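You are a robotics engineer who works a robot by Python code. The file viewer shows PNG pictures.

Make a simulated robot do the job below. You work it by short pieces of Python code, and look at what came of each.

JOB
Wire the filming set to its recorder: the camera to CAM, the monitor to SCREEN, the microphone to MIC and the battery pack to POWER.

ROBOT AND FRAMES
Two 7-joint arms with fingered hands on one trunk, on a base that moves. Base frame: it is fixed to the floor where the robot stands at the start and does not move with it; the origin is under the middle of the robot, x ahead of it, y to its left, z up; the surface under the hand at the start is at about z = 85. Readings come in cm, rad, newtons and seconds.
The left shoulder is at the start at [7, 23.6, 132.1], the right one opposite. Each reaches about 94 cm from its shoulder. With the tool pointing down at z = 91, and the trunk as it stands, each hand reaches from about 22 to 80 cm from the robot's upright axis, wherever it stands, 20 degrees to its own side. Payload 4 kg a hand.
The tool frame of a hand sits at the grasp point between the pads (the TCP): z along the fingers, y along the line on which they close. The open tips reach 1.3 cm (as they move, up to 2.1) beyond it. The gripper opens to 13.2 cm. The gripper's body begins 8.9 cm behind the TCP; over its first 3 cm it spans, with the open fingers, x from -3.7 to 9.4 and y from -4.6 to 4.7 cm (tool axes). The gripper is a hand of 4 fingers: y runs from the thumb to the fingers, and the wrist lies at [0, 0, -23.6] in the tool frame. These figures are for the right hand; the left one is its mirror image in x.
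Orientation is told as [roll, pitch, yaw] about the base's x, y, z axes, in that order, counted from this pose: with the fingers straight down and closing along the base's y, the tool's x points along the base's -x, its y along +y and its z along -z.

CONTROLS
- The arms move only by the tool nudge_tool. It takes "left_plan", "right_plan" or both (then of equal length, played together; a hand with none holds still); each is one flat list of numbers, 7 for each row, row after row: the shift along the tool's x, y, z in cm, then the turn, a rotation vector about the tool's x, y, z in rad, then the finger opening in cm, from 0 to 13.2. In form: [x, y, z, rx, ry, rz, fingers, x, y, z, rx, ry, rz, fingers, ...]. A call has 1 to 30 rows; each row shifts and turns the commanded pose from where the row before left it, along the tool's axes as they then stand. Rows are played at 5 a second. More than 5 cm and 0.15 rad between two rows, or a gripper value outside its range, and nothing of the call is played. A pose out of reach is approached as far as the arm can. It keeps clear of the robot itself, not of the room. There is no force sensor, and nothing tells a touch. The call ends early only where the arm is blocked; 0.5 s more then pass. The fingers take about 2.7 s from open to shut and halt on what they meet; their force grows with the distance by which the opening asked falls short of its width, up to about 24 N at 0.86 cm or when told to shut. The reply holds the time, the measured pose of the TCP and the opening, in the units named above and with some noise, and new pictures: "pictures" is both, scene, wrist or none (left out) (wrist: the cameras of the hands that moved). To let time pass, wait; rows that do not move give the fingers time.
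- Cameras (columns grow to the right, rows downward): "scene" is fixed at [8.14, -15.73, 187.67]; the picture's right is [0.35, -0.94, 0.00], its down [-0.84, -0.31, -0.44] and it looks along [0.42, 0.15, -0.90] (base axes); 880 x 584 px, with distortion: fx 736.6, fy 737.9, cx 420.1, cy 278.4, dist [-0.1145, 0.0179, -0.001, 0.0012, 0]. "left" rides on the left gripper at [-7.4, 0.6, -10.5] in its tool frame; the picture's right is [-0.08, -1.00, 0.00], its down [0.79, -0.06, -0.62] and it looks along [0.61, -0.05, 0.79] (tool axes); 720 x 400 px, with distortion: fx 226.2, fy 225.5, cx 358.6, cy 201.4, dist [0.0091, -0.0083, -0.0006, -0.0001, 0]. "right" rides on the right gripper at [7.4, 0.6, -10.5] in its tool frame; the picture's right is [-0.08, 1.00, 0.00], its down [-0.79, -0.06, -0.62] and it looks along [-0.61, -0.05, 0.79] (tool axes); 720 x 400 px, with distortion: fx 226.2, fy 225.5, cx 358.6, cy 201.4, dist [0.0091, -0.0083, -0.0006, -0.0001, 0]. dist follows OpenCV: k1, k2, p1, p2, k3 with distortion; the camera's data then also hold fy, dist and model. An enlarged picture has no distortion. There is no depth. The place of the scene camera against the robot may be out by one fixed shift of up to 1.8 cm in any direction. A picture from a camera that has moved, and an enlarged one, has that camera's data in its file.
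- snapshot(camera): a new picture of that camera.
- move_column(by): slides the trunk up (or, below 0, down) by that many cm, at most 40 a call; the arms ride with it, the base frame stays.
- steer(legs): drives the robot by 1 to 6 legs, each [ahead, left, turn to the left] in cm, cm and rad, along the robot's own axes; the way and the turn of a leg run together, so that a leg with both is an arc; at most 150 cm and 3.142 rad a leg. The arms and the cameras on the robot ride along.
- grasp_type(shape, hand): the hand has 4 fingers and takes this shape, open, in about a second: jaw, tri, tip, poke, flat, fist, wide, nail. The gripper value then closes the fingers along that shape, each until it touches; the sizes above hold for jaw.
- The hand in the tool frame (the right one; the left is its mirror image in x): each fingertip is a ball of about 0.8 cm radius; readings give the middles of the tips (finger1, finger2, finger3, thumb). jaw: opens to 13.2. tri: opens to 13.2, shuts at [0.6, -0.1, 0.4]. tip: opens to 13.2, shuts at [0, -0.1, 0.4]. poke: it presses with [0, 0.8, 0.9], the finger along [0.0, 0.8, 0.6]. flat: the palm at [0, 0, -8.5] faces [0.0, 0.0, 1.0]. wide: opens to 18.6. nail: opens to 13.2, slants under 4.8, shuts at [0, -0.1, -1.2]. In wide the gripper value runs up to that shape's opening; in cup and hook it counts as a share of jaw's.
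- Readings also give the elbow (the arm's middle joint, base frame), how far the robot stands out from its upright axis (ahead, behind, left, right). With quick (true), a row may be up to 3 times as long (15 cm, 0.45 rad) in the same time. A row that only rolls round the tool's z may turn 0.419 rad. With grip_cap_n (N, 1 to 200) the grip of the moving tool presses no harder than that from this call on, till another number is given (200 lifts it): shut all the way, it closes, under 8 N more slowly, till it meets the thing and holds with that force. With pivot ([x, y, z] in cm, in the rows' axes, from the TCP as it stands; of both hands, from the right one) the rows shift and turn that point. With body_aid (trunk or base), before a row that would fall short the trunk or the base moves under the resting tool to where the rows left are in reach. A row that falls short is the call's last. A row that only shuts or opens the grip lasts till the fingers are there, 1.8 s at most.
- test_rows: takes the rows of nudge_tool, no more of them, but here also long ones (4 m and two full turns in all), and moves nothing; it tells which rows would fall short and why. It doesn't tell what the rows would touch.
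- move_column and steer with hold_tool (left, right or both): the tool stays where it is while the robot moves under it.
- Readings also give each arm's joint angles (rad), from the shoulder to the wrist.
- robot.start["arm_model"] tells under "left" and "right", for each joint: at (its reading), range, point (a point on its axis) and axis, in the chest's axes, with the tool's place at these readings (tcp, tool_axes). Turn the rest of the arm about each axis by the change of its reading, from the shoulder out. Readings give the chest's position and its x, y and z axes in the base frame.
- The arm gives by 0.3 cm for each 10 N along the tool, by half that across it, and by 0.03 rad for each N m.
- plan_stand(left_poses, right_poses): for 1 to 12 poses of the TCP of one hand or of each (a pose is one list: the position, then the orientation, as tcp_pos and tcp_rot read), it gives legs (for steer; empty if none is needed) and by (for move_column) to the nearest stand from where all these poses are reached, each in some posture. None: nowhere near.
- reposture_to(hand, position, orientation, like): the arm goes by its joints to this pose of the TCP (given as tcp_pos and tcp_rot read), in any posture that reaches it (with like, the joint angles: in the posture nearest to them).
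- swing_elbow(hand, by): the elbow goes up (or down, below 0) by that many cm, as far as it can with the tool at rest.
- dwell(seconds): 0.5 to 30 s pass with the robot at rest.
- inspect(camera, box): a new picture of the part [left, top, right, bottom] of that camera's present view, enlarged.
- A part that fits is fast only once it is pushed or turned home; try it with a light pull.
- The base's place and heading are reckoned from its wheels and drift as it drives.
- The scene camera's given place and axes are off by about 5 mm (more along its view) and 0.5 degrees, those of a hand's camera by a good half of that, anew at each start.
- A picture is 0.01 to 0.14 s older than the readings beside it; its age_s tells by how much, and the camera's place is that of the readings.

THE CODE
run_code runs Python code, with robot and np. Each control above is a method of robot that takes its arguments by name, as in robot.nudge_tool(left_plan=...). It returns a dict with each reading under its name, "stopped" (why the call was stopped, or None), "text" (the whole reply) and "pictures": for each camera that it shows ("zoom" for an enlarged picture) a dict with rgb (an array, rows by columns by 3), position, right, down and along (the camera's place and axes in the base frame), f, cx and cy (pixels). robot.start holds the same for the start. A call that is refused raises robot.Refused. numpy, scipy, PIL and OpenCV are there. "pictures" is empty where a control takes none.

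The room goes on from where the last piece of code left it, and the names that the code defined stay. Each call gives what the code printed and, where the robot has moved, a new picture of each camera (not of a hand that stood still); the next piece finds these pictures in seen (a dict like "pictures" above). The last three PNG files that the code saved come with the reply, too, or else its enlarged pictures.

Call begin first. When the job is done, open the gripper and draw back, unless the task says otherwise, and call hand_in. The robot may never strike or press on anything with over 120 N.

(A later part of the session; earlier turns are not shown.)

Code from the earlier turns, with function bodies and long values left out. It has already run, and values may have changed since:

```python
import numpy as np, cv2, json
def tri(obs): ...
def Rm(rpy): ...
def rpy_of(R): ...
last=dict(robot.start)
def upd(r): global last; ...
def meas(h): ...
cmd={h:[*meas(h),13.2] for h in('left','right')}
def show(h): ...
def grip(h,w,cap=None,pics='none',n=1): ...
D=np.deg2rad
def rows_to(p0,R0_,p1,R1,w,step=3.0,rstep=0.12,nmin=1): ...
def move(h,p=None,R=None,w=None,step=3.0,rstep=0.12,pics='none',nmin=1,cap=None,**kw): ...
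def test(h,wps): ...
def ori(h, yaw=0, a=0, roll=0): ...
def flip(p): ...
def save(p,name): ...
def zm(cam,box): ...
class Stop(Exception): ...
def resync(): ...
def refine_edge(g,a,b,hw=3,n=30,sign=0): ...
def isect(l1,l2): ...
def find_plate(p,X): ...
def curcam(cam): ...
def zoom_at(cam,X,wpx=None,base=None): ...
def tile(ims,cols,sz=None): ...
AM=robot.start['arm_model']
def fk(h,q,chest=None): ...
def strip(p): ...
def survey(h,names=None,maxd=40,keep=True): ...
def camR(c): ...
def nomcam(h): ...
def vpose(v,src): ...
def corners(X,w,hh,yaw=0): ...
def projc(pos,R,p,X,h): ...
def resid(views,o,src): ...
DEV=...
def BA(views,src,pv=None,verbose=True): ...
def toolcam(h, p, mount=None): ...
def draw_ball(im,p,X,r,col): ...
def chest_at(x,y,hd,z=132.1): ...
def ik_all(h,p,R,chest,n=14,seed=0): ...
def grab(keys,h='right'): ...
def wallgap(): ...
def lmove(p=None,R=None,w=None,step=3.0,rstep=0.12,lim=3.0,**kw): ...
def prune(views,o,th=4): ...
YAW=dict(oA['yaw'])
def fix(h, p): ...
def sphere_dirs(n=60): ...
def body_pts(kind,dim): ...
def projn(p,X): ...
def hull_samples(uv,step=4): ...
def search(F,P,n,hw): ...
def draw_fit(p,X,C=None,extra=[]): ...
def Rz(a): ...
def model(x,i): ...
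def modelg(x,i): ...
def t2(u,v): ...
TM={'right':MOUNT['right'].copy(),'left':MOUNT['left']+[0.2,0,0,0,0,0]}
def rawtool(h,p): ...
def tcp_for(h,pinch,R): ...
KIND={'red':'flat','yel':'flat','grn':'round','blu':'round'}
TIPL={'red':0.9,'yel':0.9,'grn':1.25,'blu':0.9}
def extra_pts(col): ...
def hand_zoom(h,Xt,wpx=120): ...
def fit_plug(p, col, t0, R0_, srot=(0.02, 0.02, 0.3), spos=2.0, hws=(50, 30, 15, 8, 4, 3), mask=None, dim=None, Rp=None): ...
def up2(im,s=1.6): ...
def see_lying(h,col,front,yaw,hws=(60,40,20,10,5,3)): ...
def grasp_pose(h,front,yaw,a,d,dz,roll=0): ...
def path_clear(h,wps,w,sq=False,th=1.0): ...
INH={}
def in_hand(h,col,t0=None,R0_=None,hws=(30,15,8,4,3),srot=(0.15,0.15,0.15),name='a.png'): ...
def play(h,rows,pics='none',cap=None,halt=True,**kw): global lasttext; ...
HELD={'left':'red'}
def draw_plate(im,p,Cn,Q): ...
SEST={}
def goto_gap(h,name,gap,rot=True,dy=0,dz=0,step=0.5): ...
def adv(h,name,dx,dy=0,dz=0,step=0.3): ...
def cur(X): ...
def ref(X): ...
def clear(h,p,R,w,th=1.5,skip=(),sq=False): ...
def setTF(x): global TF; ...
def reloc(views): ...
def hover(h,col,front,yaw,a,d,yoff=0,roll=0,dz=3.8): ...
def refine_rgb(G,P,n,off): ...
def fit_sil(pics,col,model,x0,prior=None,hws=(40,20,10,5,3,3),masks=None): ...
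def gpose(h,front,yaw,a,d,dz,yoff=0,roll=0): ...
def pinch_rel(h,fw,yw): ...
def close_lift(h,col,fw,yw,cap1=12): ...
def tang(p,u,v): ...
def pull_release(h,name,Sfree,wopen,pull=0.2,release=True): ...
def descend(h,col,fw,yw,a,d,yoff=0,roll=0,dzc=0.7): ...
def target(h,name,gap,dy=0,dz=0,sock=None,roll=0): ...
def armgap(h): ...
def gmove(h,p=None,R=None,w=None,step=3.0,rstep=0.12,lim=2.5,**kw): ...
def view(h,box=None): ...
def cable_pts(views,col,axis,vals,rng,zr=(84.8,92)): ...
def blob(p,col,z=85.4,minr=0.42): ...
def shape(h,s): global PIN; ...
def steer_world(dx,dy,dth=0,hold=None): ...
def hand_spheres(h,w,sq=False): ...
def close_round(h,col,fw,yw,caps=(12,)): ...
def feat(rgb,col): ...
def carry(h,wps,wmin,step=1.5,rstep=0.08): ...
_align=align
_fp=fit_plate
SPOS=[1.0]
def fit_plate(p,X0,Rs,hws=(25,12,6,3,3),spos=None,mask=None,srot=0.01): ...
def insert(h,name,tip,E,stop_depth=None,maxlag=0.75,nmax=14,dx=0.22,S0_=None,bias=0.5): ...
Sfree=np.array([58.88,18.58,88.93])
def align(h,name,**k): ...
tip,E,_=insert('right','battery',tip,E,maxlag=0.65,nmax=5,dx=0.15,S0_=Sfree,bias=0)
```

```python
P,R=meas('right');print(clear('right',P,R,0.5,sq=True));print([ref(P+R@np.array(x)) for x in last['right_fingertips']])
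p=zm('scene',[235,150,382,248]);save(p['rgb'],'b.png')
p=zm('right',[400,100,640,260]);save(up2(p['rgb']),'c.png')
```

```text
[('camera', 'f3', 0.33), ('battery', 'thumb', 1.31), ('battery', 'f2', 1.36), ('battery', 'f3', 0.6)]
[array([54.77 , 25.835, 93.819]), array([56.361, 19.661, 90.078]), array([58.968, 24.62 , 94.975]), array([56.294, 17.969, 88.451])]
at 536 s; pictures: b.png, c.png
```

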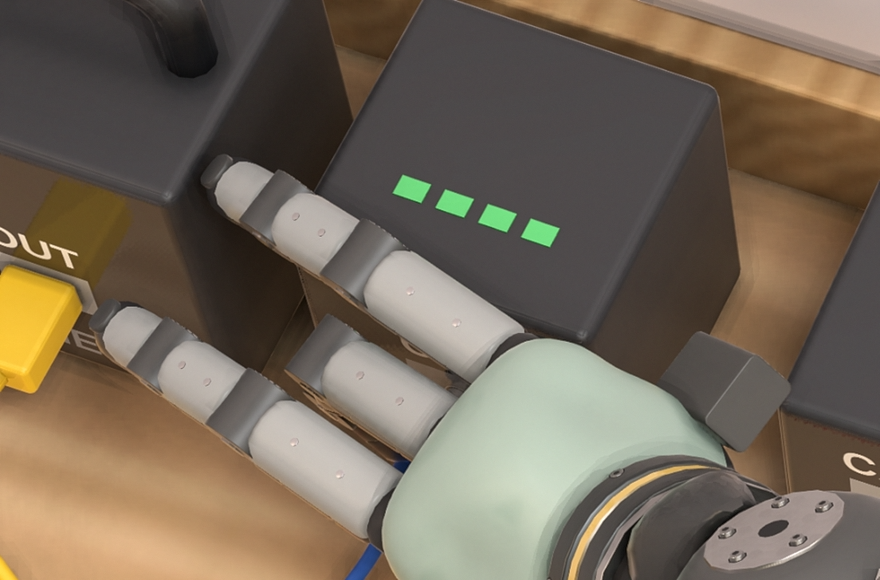

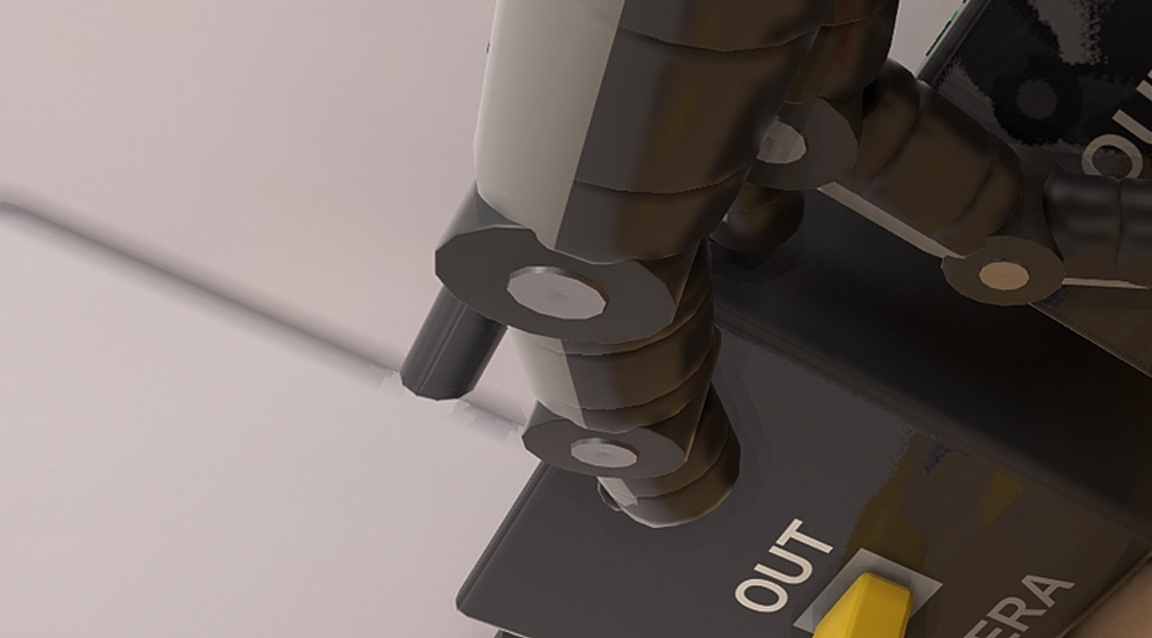

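```python
tip,E,_=insert('right','battery',tip,E,maxlag=1.0,nmax=4,dx=0.15,S0_=Sfree,bias=0)
```

```text
step 0.15 -0.03 0.01 lag before 0.71
tip rel socket [ 0.499 -0.02   0.014] rpy [48.117 -0.155  0.187] | sock cmd [59.664 18.37  88.913] pinch [-1.701  0.065  0.585] [(91, 0.3)] (array([26, 31,  1,  0]), 0.08)
   meas-cmd [-0.612  0.044  0.04 ] [0.442 0.379 0.861] w 0.49
step 0.15 0.01 0.01 lag before 0.79
tip rel socket [ 0.575 -0.052  0.068] rpy [48.116 -0.173  0.516] | sock cmd [59.72  18.428 88.864] pinch [-1.683  0.062  0.59 ] [(91, 0.29)] (array([20, 22,  1,  0]), 0.1)
   meas-cmd [-0.402  0.104 -0.026] [0.442 0.379 0.661] w 0.49
step 0.15 0.02 0.01 lag before 0.85
tip rel socket [ 0.647 -0.072  0.099] rpy [48.117 -0.367  0.341] | sock cmd [59.797 18.455 88.845] pinch [-1.677  0.062  0.594] [(91, 0.29)] (array([19, 21,  0,  0]), 0.08)
   meas-cmd [-0.372 -0.016  0.078] [0.502 0.254 0.687] w 0.49
step 0.15 0.01 0.01 lag before 0.92
tip rel socket [ 0.701 -0.068  0.087] rpy [48.12  -0.429 -0.032] | sock cmd [59.879 18.442 88.878] pinch [-1.661  0.057  0.59 ] [(92, 0.27)] (array([18, 16,  0,  0]), 0.11)
   meas-cmd [-0.503 -0.01   0.066] [0.227 0.345 0.71 ] w 0.49
lag [ 1.004 -0.098 -0.052]
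at 540 s; pictures: scene, right, a.png
```

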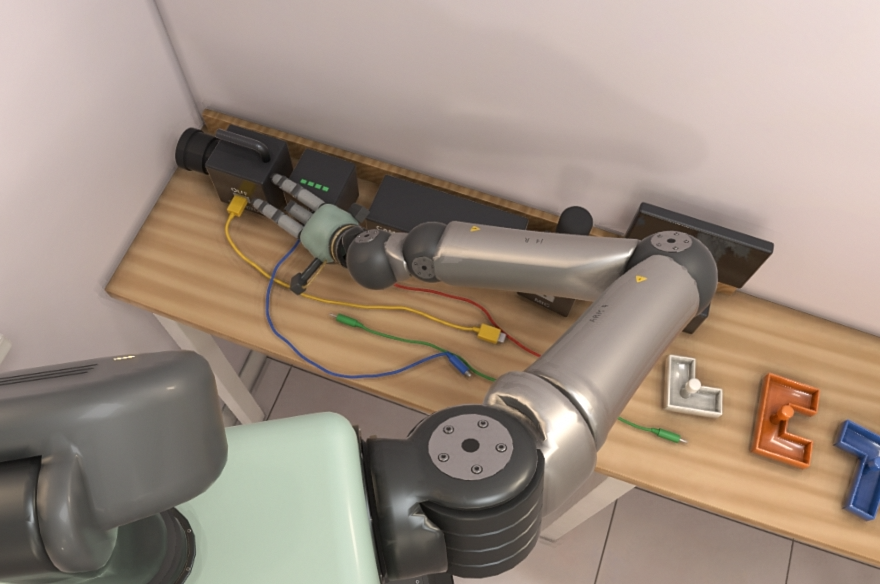

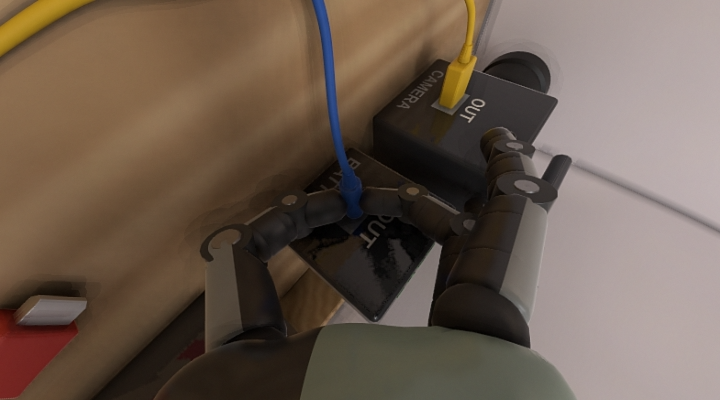

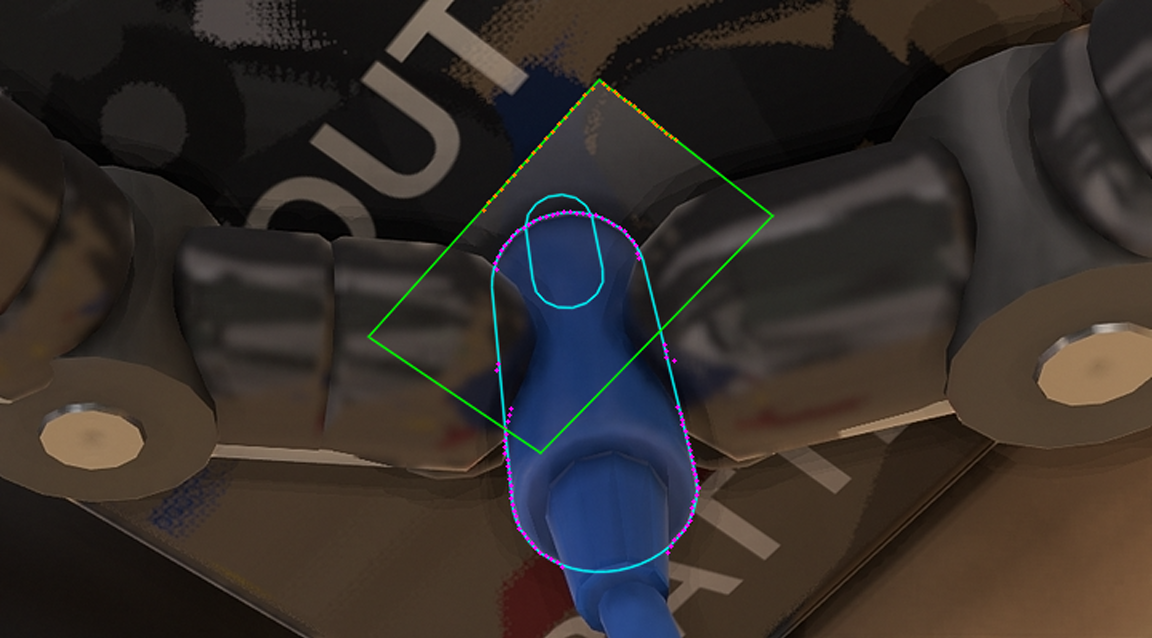

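```python
def depth_on_axis(h,name,tip):
    Rs=cmd[h][1].T@Rz(YAW[DEV[name]]);t,Rp=INH[h];c=toolcam(h,{},TM[h])['position'];v=Rs.T@(t+Rp[:,0]*TIPL[HELD[h]]-c);v/=np.linalg.norm(v)
    k=-(tip[1:]@v[1:])/(v[1:]@v[1:]);return tip[0]+k*v[0],k*v
def align2(h,name,inside=True,**k):
    tip,E=align(h,name,**k)
    if inside:
        dep,sh=depth_on_axis(h,name,tip);SEST[h,name]=SEST[h,name]-Rz(YAW[DEV[name]])@sh;tip=tip+sh;print('   => depth on axis %.3f'%dep)
    return tip,E
SPOS[0]=0.12
tip,E=align2('right','battery',hws=(10,5,3))
for dx in(0.15,-0.6,-0.35,-0.2,0.75,-0.4):
    adv('right','battery',dx);SEST['right','battery']+=[0.85*dx,0,0];print('moved',dx);tip,E=align2('right','battery',hws=(16,8,4,3));print('   lag',SEST['right','battery']-Sfree)
```

```text
tip rel socket [ 0.705 -0.067  0.085] rpy [48.119 -0.395 -0.024] | sock cmd [59.873 18.44  88.88 ] pinch [-1.659  0.057  0.589] [(91, 0.27)] (array([19, 18,  0,  0]), 0.09)
   meas-cmd [-0.533  0.05   0.036] [0.227 0.345 0.71 ] w 0.49
   => depth on axis 0.919
moved 0.15
tip rel socket [ 0.92  -0.012  0.013] rpy [48.12  -0.402 -0.053] | sock cmd [59.808 18.388 88.95 ] pinch [-1.661  0.058  0.591] [(90, 0.3)] (array([19, 18,  1,  0]), 0.07)
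   meas-cmd [-0.632  0.026  0.036] [0.227 0.345 0.51 ] w 0.49
   => depth on axis 0.955
   lag [ 0.891 -0.203  0.034]
moved -0.6
tip rel socket [ 0.891 -0.01   0.017] rpy [48.118 -0.179  0.322] | sock cmd [59.242 18.422 88.939] pinch [-1.67   0.058  0.586] [(90, 0.27)] (array([19, 18,  1,  0]), 0.08)
   meas-cmd [-0.043 -0.008  0.036] [0.746 0.066 0.365] w 0.46
   => depth on axis 0.931
   lag [ 0.322 -0.17   0.024]
moved -0.35
tip rel socket [ 0.988  0.024 -0.017] rpy [48.116 -0.095  0.822] | sock cmd [58.888 18.476 88.938] pinch [-1.766  0.047  0.645] [(86, 0.31)] (array([21, 20,  0,  0]), 0.08)
   meas-cmd [ 0.307 -0.152 -0.004] [ 0.499 -0.064 -0.286] w 0.42
   => depth on axis 0.932
   lag [ 0.065 -0.087 -0.013]
moved -0.2
tip rel socket [ 0.985  0.025 -0.02 ] rpy [48.116  0.082  1.031] | sock cmd [58.719 18.494 88.926] pinch [-1.797  0.051  0.651] [(89, 0.25)] (array([21, 21,  0,  1]), 0.1)
   meas-cmd [ 0.477 -0.16   0.006] [ 0.774 -0.156 -0.209] w 0.4
   => depth on axis 0.923
   lag [-0.099 -0.068 -0.027]
moved 0.75
tip rel socket [ 0.99   0.016 -0.015] rpy [48.118 -0.475  0.426] | sock cmd [59.406 18.444 88.944] pinch [-1.731  0.056  0.651] [(86, 0.27)] (array([18, 16,  1,  0]), 0.08)
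   meas-cmd [-0.223 -0.12  -0.004] [ 0.316 -0.002  0.062] w 0.47
   => depth on axis 0.947
   lag [ 0.57  -0.124 -0.002]
moved -0.4
tip rel socket [0.94  0.006 0.   ] rpy [48.116 -0.228  0.772] | sock cmd [59.07  18.487 88.908] pinch [-1.748  0.06   0.661] [(88, 0.27)] (array([18, 15,  1,  0]), 0.08)
   meas-cmd [ 0.167 -0.156  0.016] [ 0.468 -0.158  0.114] w 0.47
   => depth on axis 0.932
   lag [ 0.198 -0.09  -0.025]
at 548 s; pictures: scene, a.png
```

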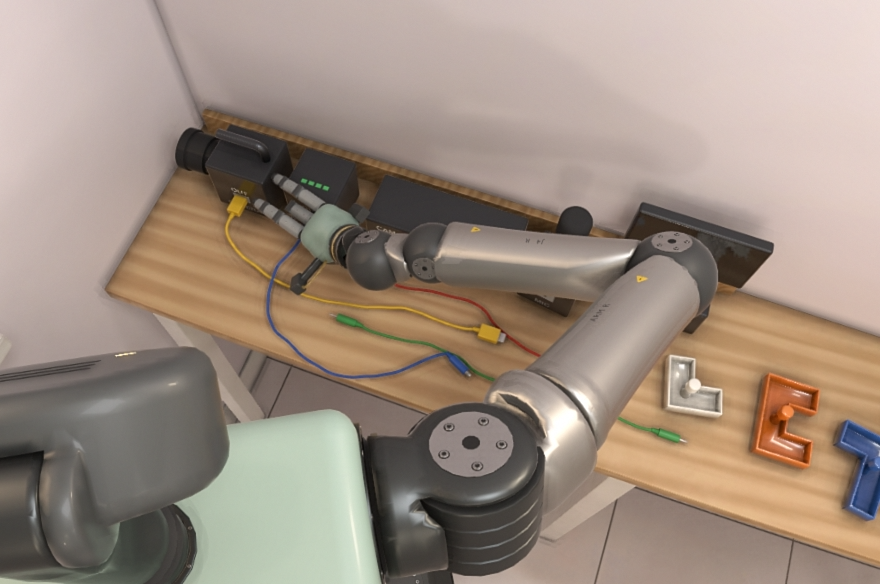

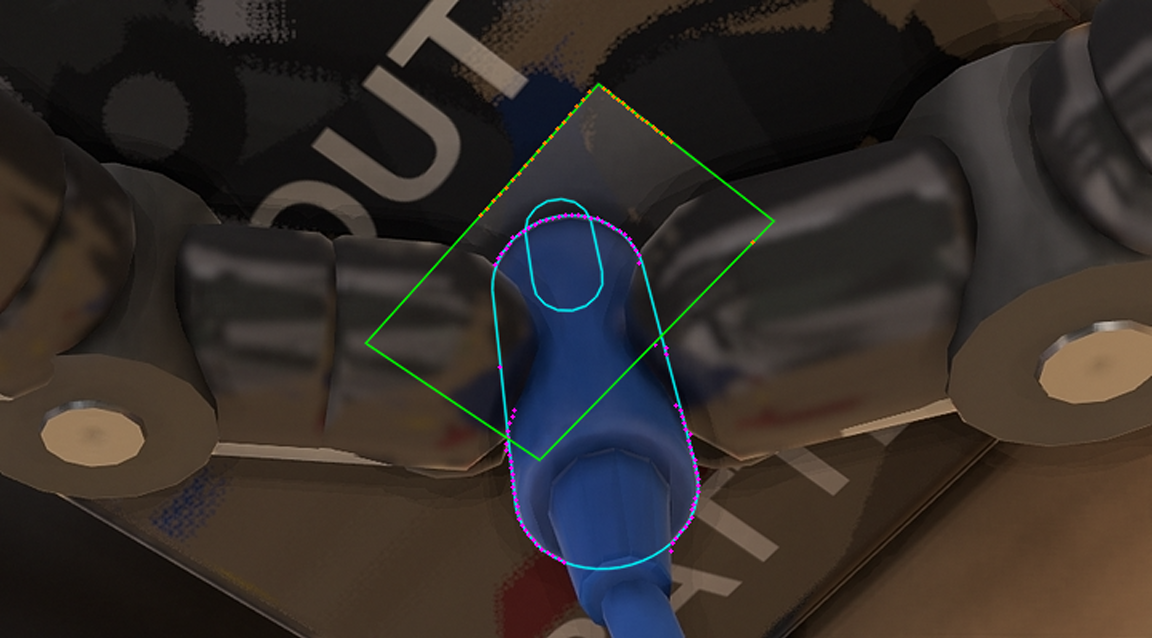

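```python
h='right';SPOS[0]=1.0
for w in (1.6,2.0,2.4): print(w,clear(h,cmd[h][0],cmd[h][1],w,th=2))
grip(h,1.9,n=3);upd(robot.dwell(seconds=0.7));show(h);print(last['right_fingertips'])
tip,E=align2(h,'battery',hws=(14,8,5,3,3))
P0=cmd[h][0].copy();R0=cmd[h][1].copy()
for d in ([-1,0,0.3],[-3,0,1],[-6,0,4]):
    print(d,clear(h,P0+d,R0,1.9,th=2))
```

```text
1.6 [('table', 'thumb', 1.44), ('camera', 'f3', 1.14), ('handle', 'f3', 1.97), ('battery', 'thumb', 0.88), ('battery', 'f2', 0.92)]
2.0 [('table', 'thumb', 1.36), ('camera', 'f3', 1.14), ('handle', 'f3', 1.97), ('battery', 'thumb', 0.88), ('battery', 'f2', 0.92)]
2.4 [('table', 'thumb', 1.28), ('camera', 'f3', 1.14), ('handle', 'f3', 1.97), ('battery', 'thumb', 0.88), ('battery', 'f2', 0.92)]
right pos [57.98 18.75 88.75] rot [0.883, -0.26, -0.323] w 1.87 cmd [57.823 18.926 88.714] j [1.096, 0.965, -1.667, 2.087, -0.183, -0.691, 1.133] elb [51.11, -30.68, 115.68] t 550.6
[[2.29, 10.25, -1.17], [-0.02, 1.85, -0.98], [-2.25, 10.18, -1.14], [-0.04, -1.9, -1.18]]
tip rel socket [0.947 0.013 0.   ] rpy [48.116 -0.153  0.848] | sock cmd [59.071 18.508 88.88 ] pinch [-1.757  0.062  0.694] [(128, 0.12)] (array([30, 28,  7, 17]), 0.12)
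   meas-cmd [ 0.157 -0.176  0.036] [ 0.468 -0.158  0.114] w 1.87
   => depth on axis 0.931
[-1, 0, 0.3] [('table', 'thumb', 1.68), ('camera', 'f3', 1.43), ('battery', 'thumb', 1.88), ('battery', 'f2', 1.92)]
[-3, 0, 1] []
[-6, 0, 4] []
at 551 s; pictures: scene, right, a.png
```

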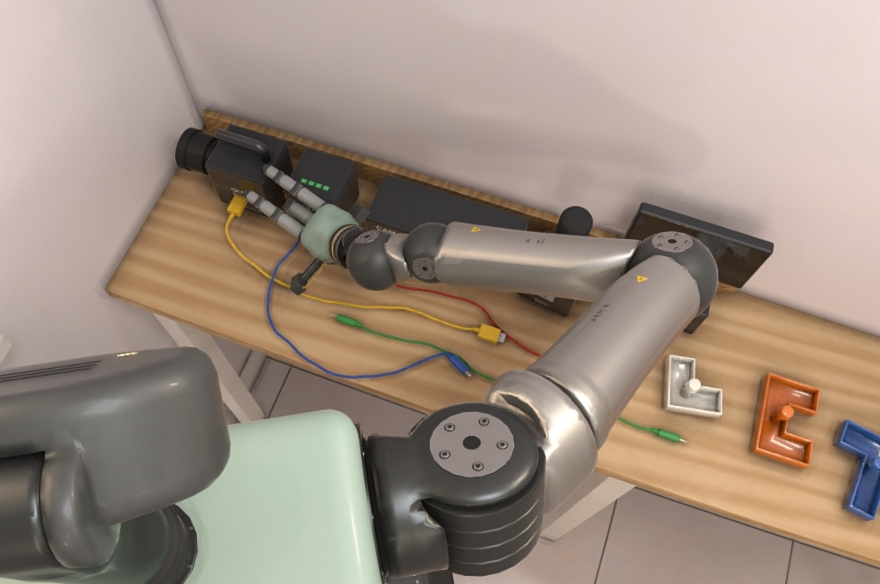

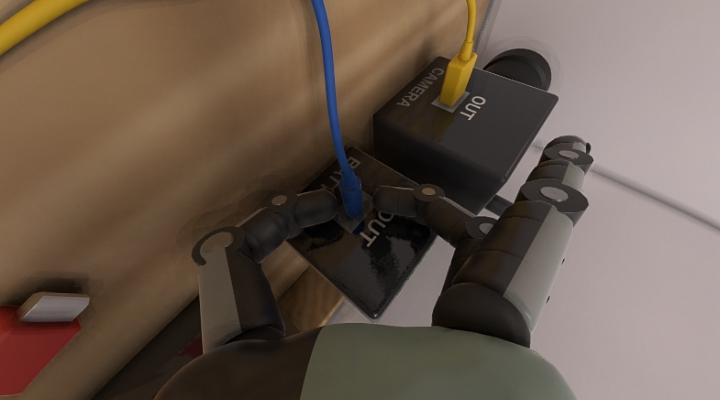

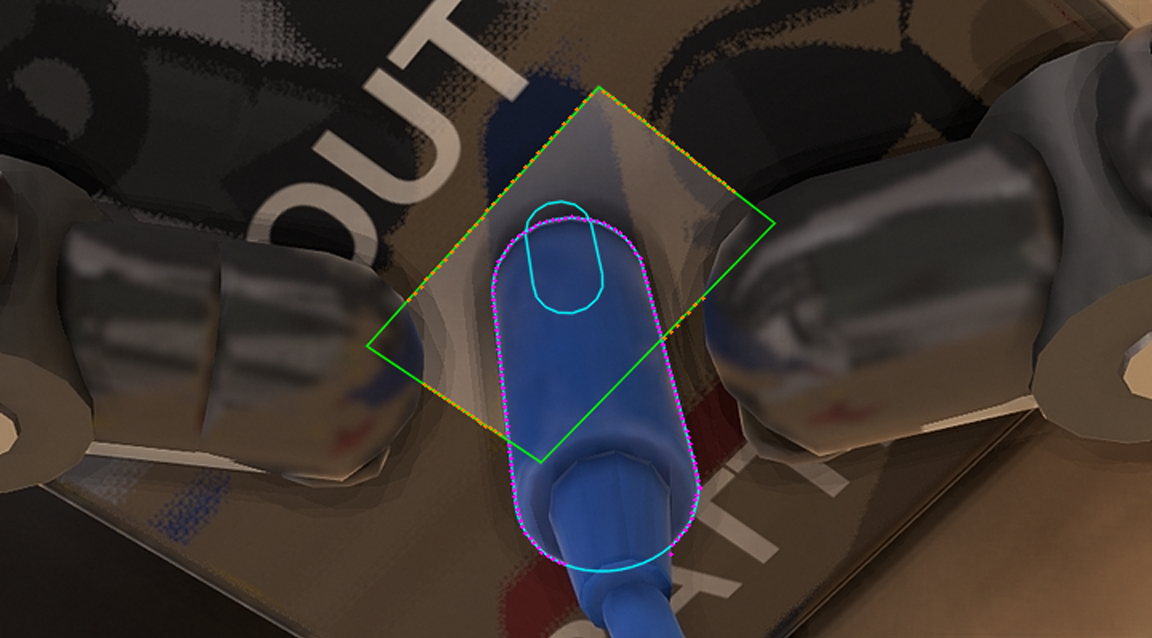

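```python
h='right'
P0=cmd[h][0].copy();R0=cmd[h][1].copy()
z=R0[:,2]
wps=[(P0-1.5*z+[-0.7,0,0],R0),(P0-4*z+[-3,0,0.5],R0),(np.array([50,14,98.]),ori(h,0,25,15)),(np.array([47,6,100.]),ori(h,0,25,0))]
path_clear(h,wps,1.9,th=1.5)
test(h,wps)
for p_,R_ in wps: gmove(h,p_,R_,step=1.0 if p_[2]<95 else 2.5)
show(h)
```

```text
path clearance {('table', 'thumb'): 1.46, ('camera', 'f3'): 1.25, ('battery', 'thumb'): 1.0, ('battery', 'f2'): 1.04}
every row is in reach
right fingertips at the last pose, as now bent (base frame): [[44.5, 16.1, 100.1], [46.6, 7.7, 100.9], [48.6, 16.1, 102.0], [46.6, 4.0, 101.0]]
right pos [46.83  5.74 99.94] rot [0.002, -0.44, 0.002] w 1.87 cmd [ 47.   6. 100.] j [2.101, 0.363, -2.002, 2.482, -1.414, -0.115, 2.55] elb [51.27, -11.32, 142.15] t 563.9
at 564 s; pictures: scene, right
```

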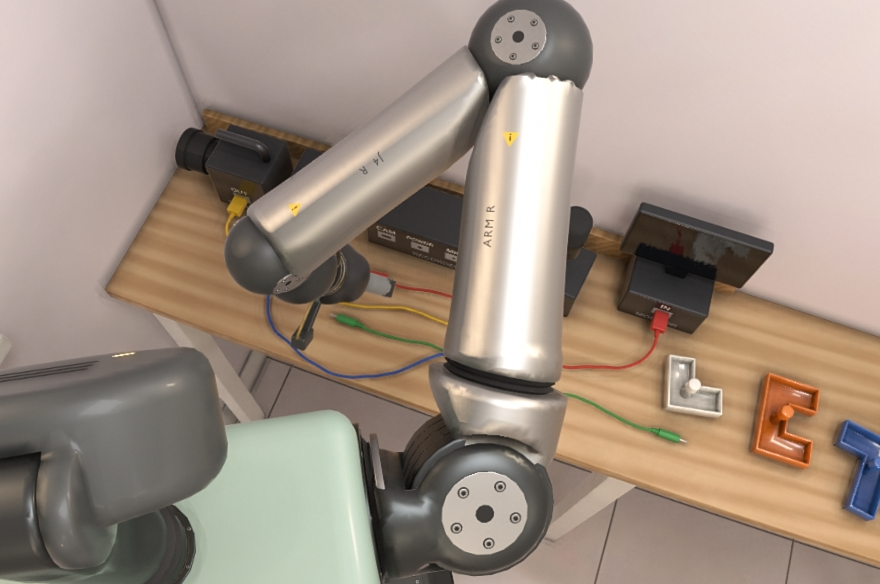

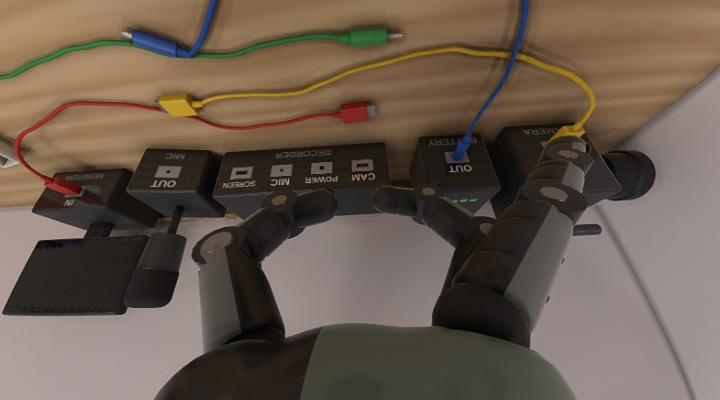

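```python
import cv2
from PIL import Image
def topmap(V,x0=34,x1=62,y0=-48,y1=36,s=14,z=85.15):
    ys=np.arange(y1,y0,-1/s);xs=np.arange(x1,x0,-1/s)
    Y,X=np.meshgrid(ys,xs);Pn=cur(np.c_[X.ravel(),Y.ravel(),np.full(X.size,z)])
    uv=projn(V,Pn).reshape(X.shape+(2,)).astype(np.float32)
    bad=((Pn-V['position'])@V['along']<0.5).reshape(X.shape);uv[bad]=-10
    im=cv2.remap(np.ascontiguousarray(V['rgb']),uv[...,0],uv[...,1],cv2.INTER_LINEAR)
    im=np.clip(im*1.25,0,255).astype(np.uint8)
    for y in range(int(np.ceil(y0/5))*5,int(y1)+1,5):
        u=int((y1-y)*s);cv2.line(im,(u,0),(u,im.shape[0]),(200,200,200),1) if y%10==0 else None;cv2.putText(im,str(y),(u+2,im.shape[0]-4),0,0.4,(255,255,255),1)
    for x in range(int(np.ceil(x0/5))*5,int(x1)+1,5):
        v=int((x1-x)*s);cv2.line(im,(0,v),(im.shape[1],v),(200,200,200),1);cv2.putText(im,str(x),(2,v-2),0,0.4,(255,255,255),1)
    return im
V=view('right',[0,0,720,400])
save(topmap(V),'a.png')
print(last['stands out'],last['robot x, y, heading']);show('left');print(last['chest position'])
```

```text
[48.7, 28.8, 44.4, 41.3] [3.09, -0.35, 0.511]
left pos [17.07 36.08 60.19] rot [0.002, 0.346, -2.625] w 3.41 cmd [16.98 36.2  59.98] j [-0.595, 0.417, -0.264, 1.894, -0.031, -0.89, -1.052] elb [-22.11, 27.88, 97.87] t 564.4
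[3.26, -0.03, 126.23]
at 564 s; pictures: scene, a.png
```

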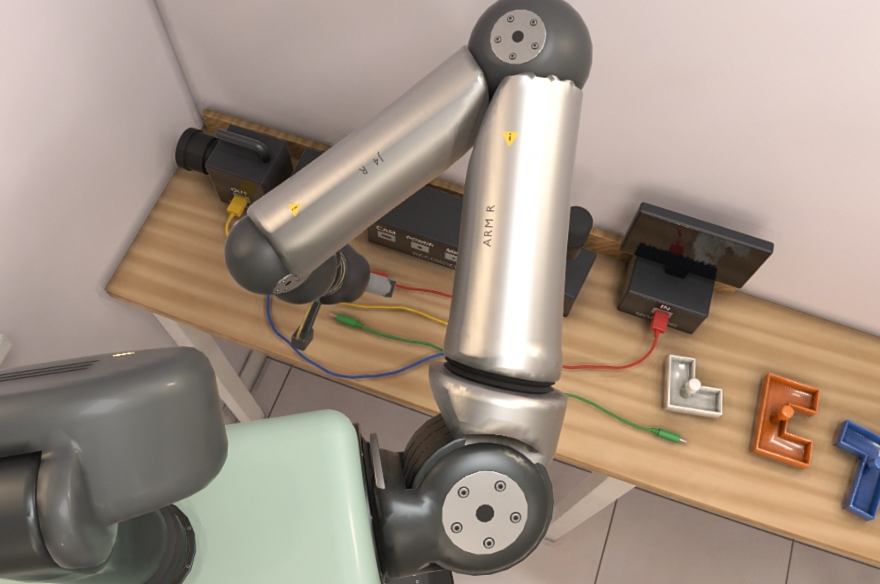

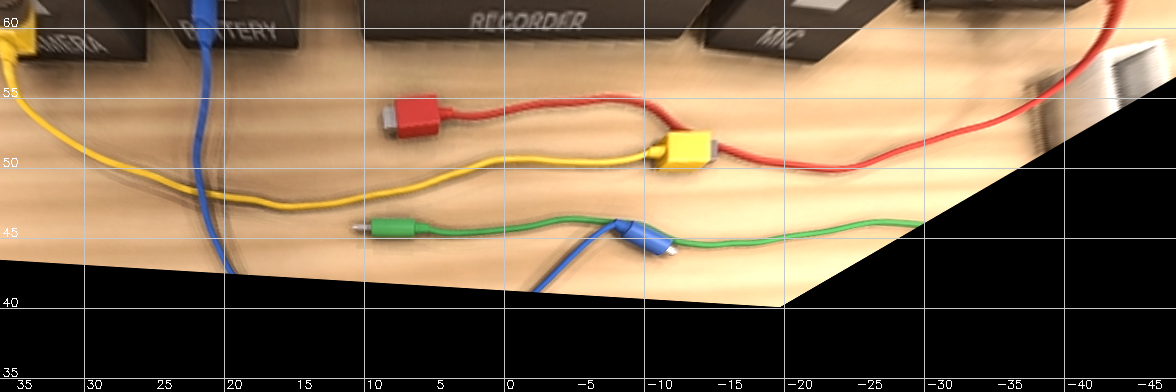

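```python
bx,by,bh=last['robot x, y, heading']
for h in('left','right'):
    p,R,pts=fk(h,last[h+'_joint angles'])
    allp=np.array(list(pts)+[p]);rel=(allp-[bx,by,0])@Rz(bh)
    print(h);print(np.round(rel,1))
    cam=p+R@np.array([7.6 if h=='right' else -7.6,.6,-10.9]);print('cam',(cam-[bx,by,0])@Rz(bh))
```

```text
left
[[  6.8  16.4 126.3]
 [  6.8  23.7 126.3]
 [  1.5  28.  118.4]
 [ -8.6  37.1  97.9]
 [ 14.9  28.1  85.2]
 [ 21.5  25.1  82.3]
 [ 23.4  25.1  77.2]
 [ 29.6  25.1  60.1]]
cam [18.76  24.418 67.777]
right
[[  6.8 -16.  126.3]
 [  6.8 -23.4 126.3]
 [ 15.2 -27.1 131.2]
 [ 36.3 -33.  142.2]
 [ 29.7  -9.2 128.7]
 [ 31.8 -11.2 121.4]
 [ 33.9 -12.3 116.5]
 [ 40.7 -16.1 100.1]]
cam [ 30.916  -9.981 106.671]
at 564 s; pictures: none, as the robot has not moved
```

```python
steer_world(-6,-17,0)
steer_world(0,0,-29.3)
show('left');show('right')
```

```text
[-2.87, -16.79, 0.509] [48.6, 28.8, 44.4, 41.3]
[-2.88, -16.43, -0.003] [48.6, 28.8, 44.4, 41.3]
left pos [26.97  8.05 60.01] rot [0.003, 0.346, -3.137] w 3.41 cmd [26.97  8.05 60.01] j [-0.595, 0.417, -0.264, 1.894, -0.031, -0.89, -1.052] elb [-11.1, 20.19, 98.01] t 571.2
right pos [ 38.03 -33.04 100.  ] rot [0.001, -0.44, -0.512] w 1.87 cmd [ 38.03 -33.04 100.  ] j [2.103, 0.363, -2.0, 2.482, -1.414, -0.113, 2.552] elb [33.68, -49.9, 141.8] t 571.2
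at 571 s; pictures: scene, right, left
```

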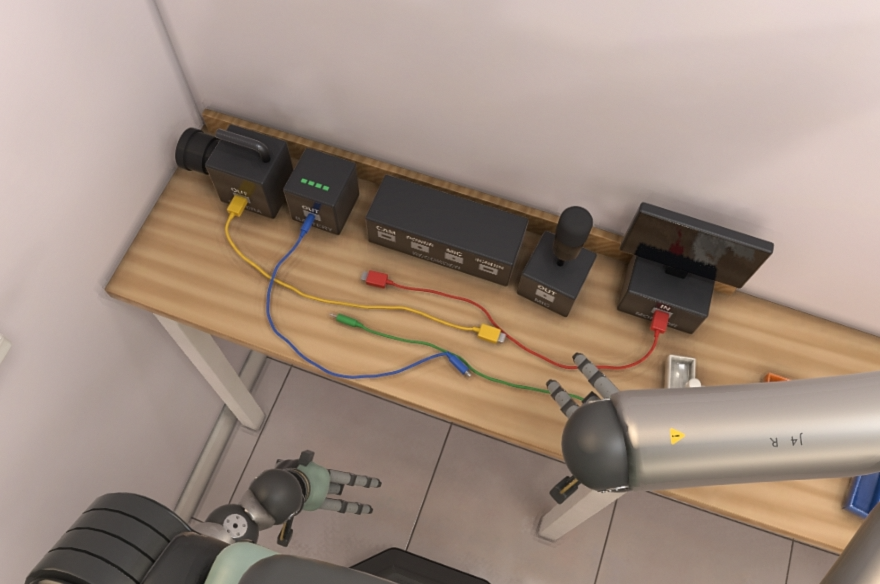

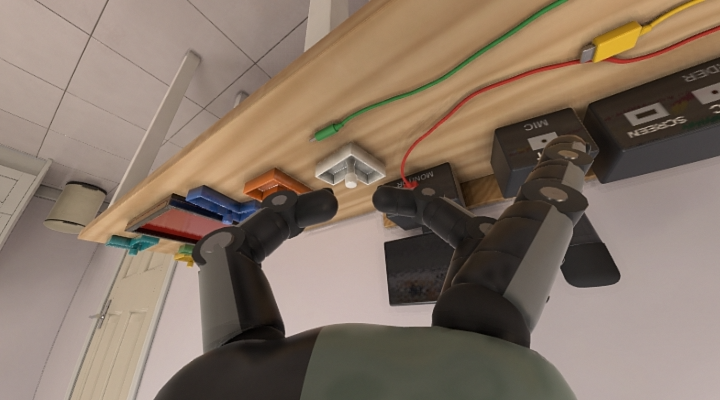

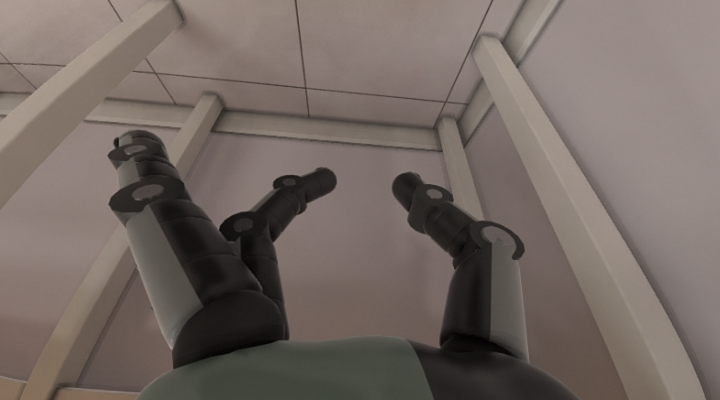

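```python
steer_world(-7,0,0)
upd(robot.move_column(by=6));upd(robot.dwell(seconds=1));resync()
show('left');print(last['chest position'])
RL=ori('left',0,20)
wps=[(np.array([29,0,76.]),RL),(np.array([30,-4,98.]),RL),(np.array([38,0,102.]),RL)]
r=test('left',wps)
```

```text
[-9.65, -16.67, -0.003] [48.6, 28.8, 44.4, 41.3]
left pos [19.85  8.09 65.85] rot [0.003, 0.346, -3.139] w 3.41 cmd [19.85  8.09 65.85] j [-0.595, 0.417, -0.264, 1.895, -0.031, -0.89, -1.052] elb [-18.36, 20.3, 104.05] t 576.6
[-9.81, -16.64, 132.24]
every row is in reach
left fingertips at the last pose, as now bent (base frame): [[35.4, -10.4, 102.5], [38.2, -2.5, 101.7], [39.7, -10.3, 104.1], [38.1, 2.5, 101.9]]
at 577 s; pictures: scene, right, left
```

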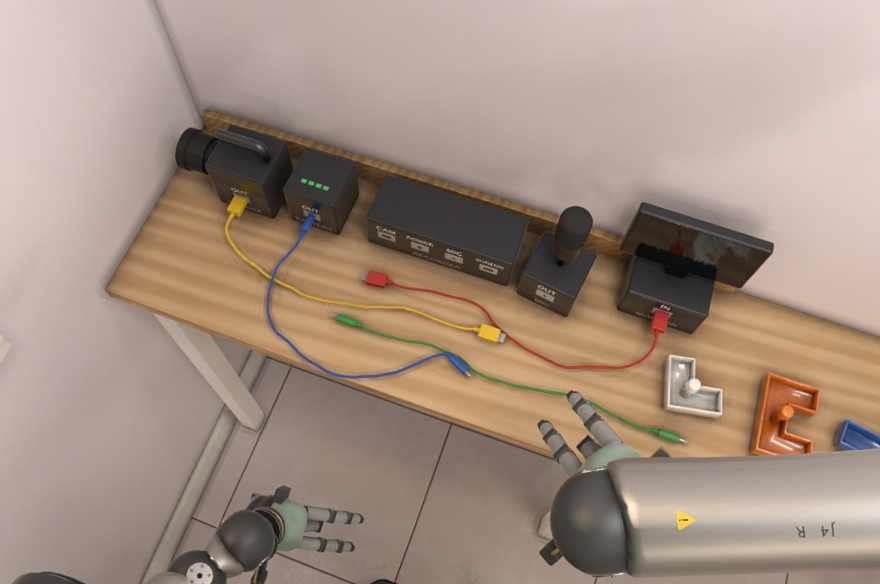

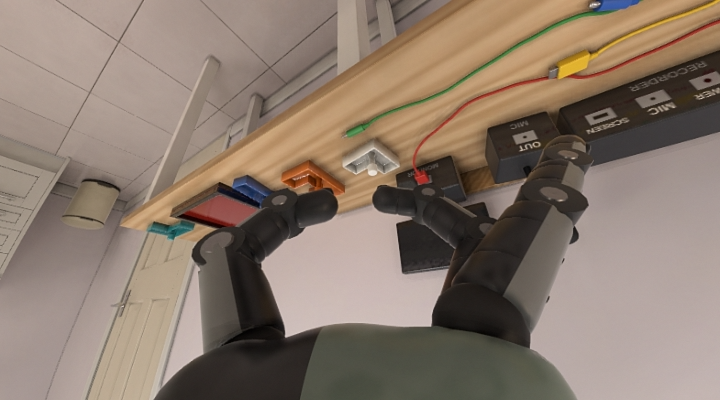

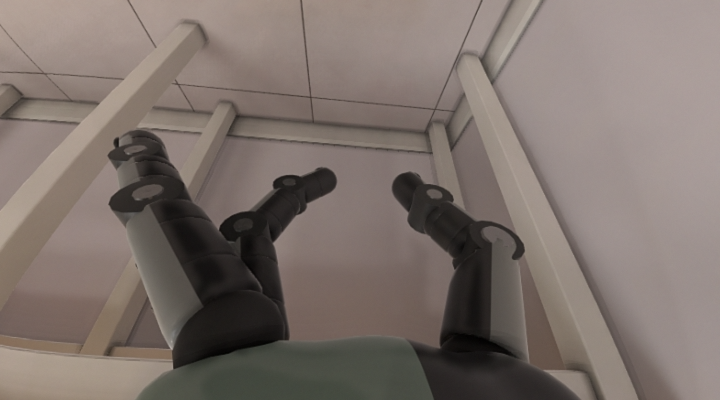

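```python
for p_,R_ in wps:
    gmove('left',p_,R_,w=3.4);show('left');print(armgap('left'))
show('right')
```

```text
left pos [29.21 -0.03 76.25] rot [0.001, 0.346, -3.139] w 3.56 cmd [29.  0. 76.] j [-0.321, 0.346, -0.415, 2.058, 0.028, -1.318, -1.059] elb [-10.61, 17.46, 100.09] t 578.7
15.708992765167668
['left hand out of reach, approached as far as the arm can: row 2 (row 2: joint 6 at its end (1 is at the shoulder); short by 0.5 cm and 0.0 rad)']
left pos [30.06 -3.97 97.72] rot [0.0, 0.356, -3.142] w 3.56 cmd [30.06 -3.97 97.72] j [-0.045, 0.222, -0.473, 2.468, 0.002, -2.011, -1.051] elb [-1.8, 12.78, 97.97] t 581.6
Traceback (most recent call last):
  File "code97", line 2, in <module>
    gmove('left',p_,R_,w=3.4);show('left');print(armgap('left'))
    ~~~~~^^^^^^^^^^^^^^^^^^^^
  File "code66", line 17, in gmove
    r=play(h,rows[i:i+n],**kw);i+=n
  File "code35", line 15, in play
    if halt: raise Stop(r['stopped'] or 'short')
             ^^^^^^^^^^^^^^^^^^^^^^^^^^^^^^^^^^^
Stop: short
at 582 s; pictures: scene, left
```

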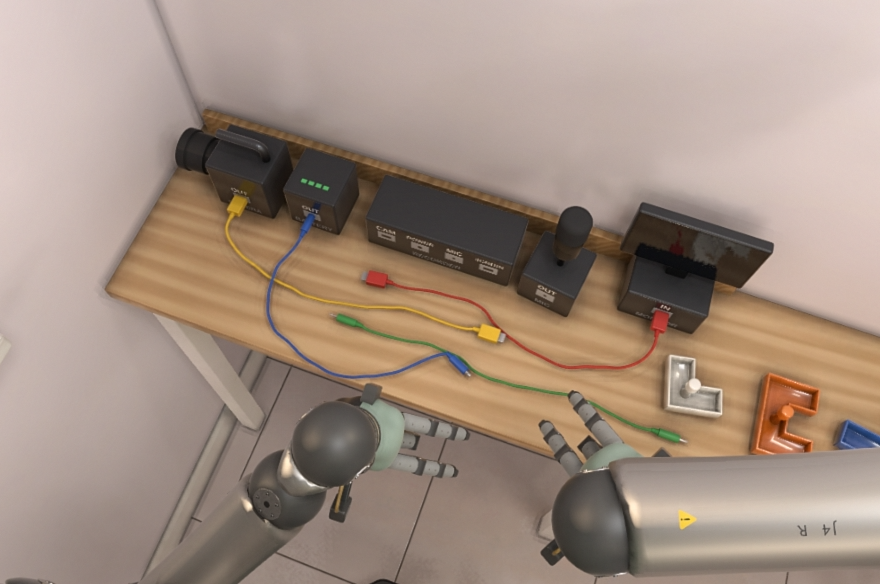

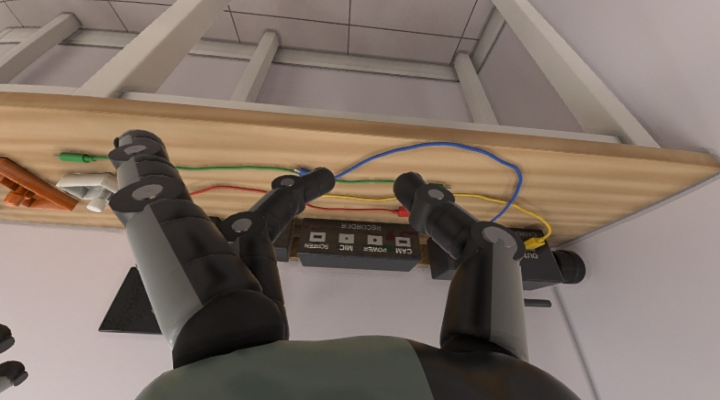

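```python
upd(robot.swing_elbow(hand='left',by=9));upd(robot.dwell(seconds=0.7));resync();show('left');print(armgap('left'))
gmove('left',[44,-4,101],ori('left',-45,20));show('left');print(armgap('left'))
show('right')
```

```text
left pos [30.04 -3.78 97.6 ] rot [0.0, 0.356, -3.142] w 3.56 cmd [30.04 -3.78 97.6 ] j [-0.007, 0.288, -0.536, 2.466, 0.106, -2.011, -1.065] elb [-0.22, 15.21, 98.56] t 583.0
17.885040460848746
['left hand out of reach, approached as far as the arm can: row 3 (row 3: joint 6 at its end (1 is at the shoulder); short by 0.8 cm and 0.035 rad)']
left pos [35.18 -4.2  98.75] rot [0.0, 0.359, 2.845] w 3.56 cmd [35.18 -4.2  98.75] j [0.012, -0.035, -0.251, 2.349, -0.03, -2.009, -1.593] elb [0.58, 4.93, 97.54] t 584.0
Traceback (most recent call last):
  File "code98", line 2, in <module>
    gmove('left',[44,-4,101],ori('left',-45,20));show('left');print(armgap('left'))
    ~~~~~^^^^^^^^^^^^^^^^^^^^^^^^^^^^^^^^^^^^^^^
  File "code66", line 17, in gmove
    r=play(h,rows[i:i+n],**kw);i+=n
  File "code35", line 15, in play
    if halt: raise Stop(r['stopped'] or 'short')
             ^^^^^^^^^^^^^^^^^^^^^^^^^^^^^^^^^^^
Stop: short
at 584 s; pictures: scene, left
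```

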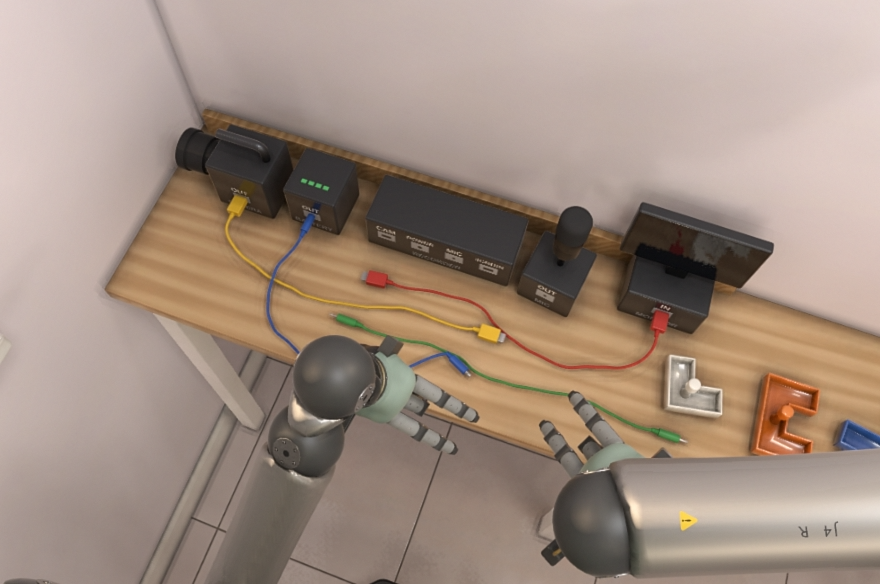

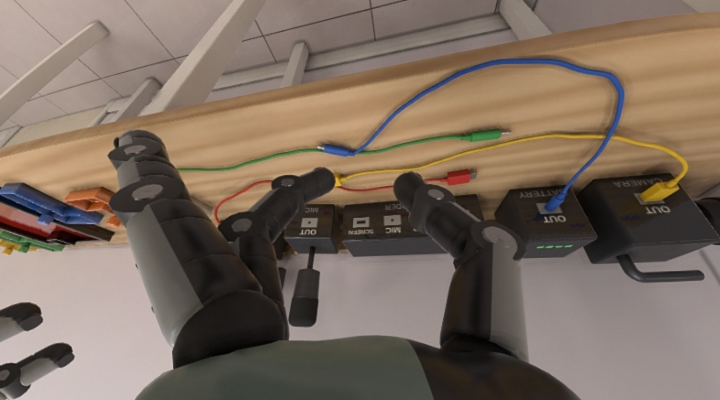

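```python
gmove('left',[40,-4,101],ori('left',-10,50));show('left')
upd(robot.swing_elbow(hand='left',by=14));upd(robot.dwell(seconds=0.7));resync();show('left');print(armgap('left'))
```

```text
left pos [ 40.14  -3.8  101.35] rot [0.009, 0.873, 2.979] w 3.56 cmd [ 40.  -4. 101.] j [-0.038, 0.49, -0.463, 2.433, -0.072, -1.36, -0.953] elb [-1.04, 21.88, 100.74] t 585.7
left pos [ 40.19  -3.64 101.12] rot [0.008, 0.872, 2.976] w 3.56 cmd [ 40.19  -3.64 101.12] j [0.312, 0.572, -1.068, 2.403, 1.395, -1.384, -1.953] elb [8.09, 23.31, 103.54] t 588.5
9.684235114576481
at 588 s; pictures: scene, left
```

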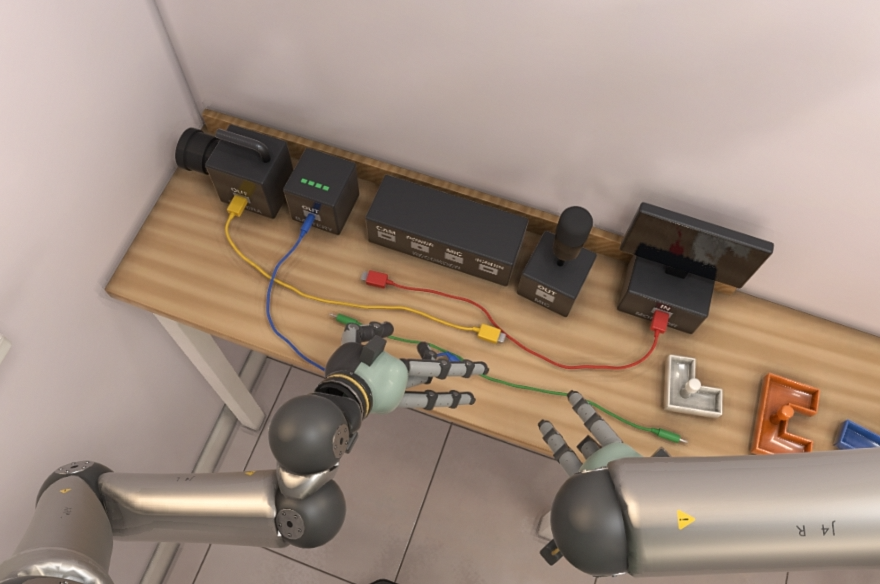

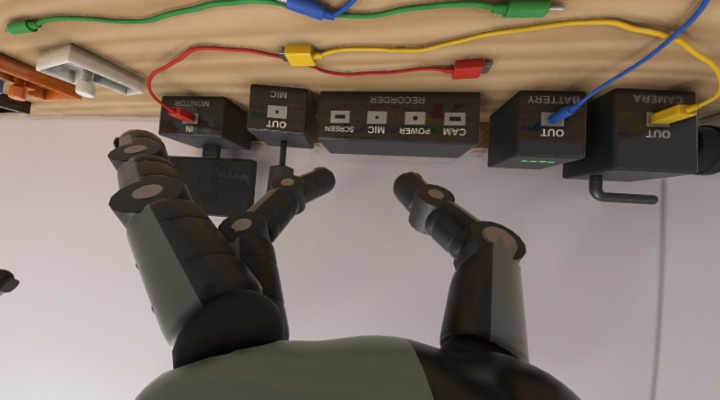

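```python
print(np.array(AM['left']['range']))
ch=(np.array(last['chest position']),np.array(last['chest axes']).T)
def lsol(h,p,R,ch,n=16):
    s=ik_all(h,np.array(p,float),R,ch,n=n);s.sort(key=lambda a:a[1][2])
    for q,e in s: print('  ',np.round(q,2),np.round(e,0))
print('now');lsol('left',cmd['left'][0],cmd['left'][1],ch)
for bx in(0,):
    c2=chest_at(bx,-16.6,0)
    print('yel pick');lsol('left',[51.3,-12.5,86],ori('left',-90,20),c2)
    print('CAM');lsol('left',[57,6.9,89],ori('left',0,20),c2)
    print('POWER');lsol('left',[57,1.5,89],ori('left',0,22,-43),c2)
```

```text
[[-1.152  2.967]
 [-0.401  2.566]
 [-2.566  2.566]
 [ 0.035  2.513]
 [-1.466  1.466]
 [-2.007  2.007]
 [-3.002  3.002]]
now
   [-0.05 -0.2  -0.45  2.38  1.44 -1.23 -2.97] [-2. -1. 99.]
   [ 0.13  0.34 -0.22  2.38 -1.42 -1.35  0.14] [  4.  18. 100.]
   [ 0.13  0.34 -0.22  2.38 -1.43 -1.35  0.15] [  4.  18. 100.]
   [ 0.01  0.47 -0.65  2.41  0.61 -1.35 -1.53] [ -0.  21. 101.]
   [ 0.69  0.76 -0.92  2.38 -1.44 -1.23  0.88] [ 16.  29. 113.]
   [ 0.69  0.76 -0.92  2.38 -1.44 -1.23  0.88] [ 16.  29. 113.]
   [ 1.2   0.84 -1.51  2.39 -1.22 -1.16  1.09] [ 21.  30. 123.]
yel pick
   [ 0.89  0.45 -1.06  1.51 -1.4  -0.38 -0.77] [ 33.  20. 113.]
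   [ 0.92  0.47 -1.11  1.52 -1.37 -0.35 -0.76] [ 34.  20. 114.]
   [ 1.27  0.52 -1.66  1.6  -1.03 -0.08 -0.57] [ 37.  22. 123.]
CAM
   [ 0.3   0.23 -0.43  1.77  1.25 -1.77 -2.36] [ 20.  13. 100.]
   [ 0.82  0.75 -0.93  1.74 -1.43 -0.75  0.68] [ 28.  29. 115.]
   [ 0.83  0.75 -0.94  1.74 -1.43 -0.74  0.68] [ 28.  29. 115.]
   [ 0.83  0.75 -0.95  1.74 -1.43 -0.74  0.68] [ 28.  29. 115.]
   [ 0.85  0.76 -0.98  1.74 -1.41 -0.73  0.69] [ 28.  29. 116.]
POWER
   [ 0.28  0.62 -0.2   1.63 -1.21 -0.27  0.2 ] [ 18.  27. 105.]
   [ 0.69  1.01 -1.05  1.71 -0.66  0.02  0.52] [ 21.  35. 117.]
   [ 1.01  1.06 -1.51  1.73 -0.45  0.08  0.65] [ 24.  36. 122.]
   [ 1.67  0.88 -2.52  1.74  0.1   0.13  0.98] [ 31.  33. 132.]
   [ 1.68 -0.08  2.54  1.6   1.32 -0.36  1.68] [ 42.   6. 134.]
at 588 s; pictures: none, as the robot has not moved
```

```python
gmove('right',[33,-48,106],ori('right',-10,25));show('right')
gmove('left',[44,-8,106],ori('left',-45,85));show('left')
upd(robot.swing_elbow(hand='left',by=18));upd(robot.dwell(seconds=0.7));resync();show('left');print(armgap('left'))
```

```text
['right hand out of reach, approached as far as the arm can: row 2 (row 2: joint 4, 5 at its end (1 is at the shoulder); short by 2.6 cm and 0.052 rad)']
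right pos [ 31.47 -35.53 105.91] rot [0.001, -0.44, -0.461] w 1.87 cmd [ 31.47 -35.53 105.91] j [2.065, 0.494, -1.984, 2.519, -1.457, -0.171, 2.426] elb [25.42, -54.16, 146.12] t 590.1
Traceback (most recent call last):
  File "code101", line 1, in <module>
    gmove('right',[33,-48,106],ori('right',-10,25));show('right')
    ~~~~~^^^^^^^^^^^^^^^^^^^^^^^^^^^^^^^^^^^^^^^^^^
  File "code66", line 17, in gmove
    r=play(h,rows[i:i+n],**kw);i+=n
  File "code35", line 15, in play
    if halt: raise Stop(r['stopped'] or 'short')
             ^^^^^^^^^^^^^^^^^^^^^^^^^^^^^^^^^^^
Stop: short
at 590 s; pictures: scene, right
```

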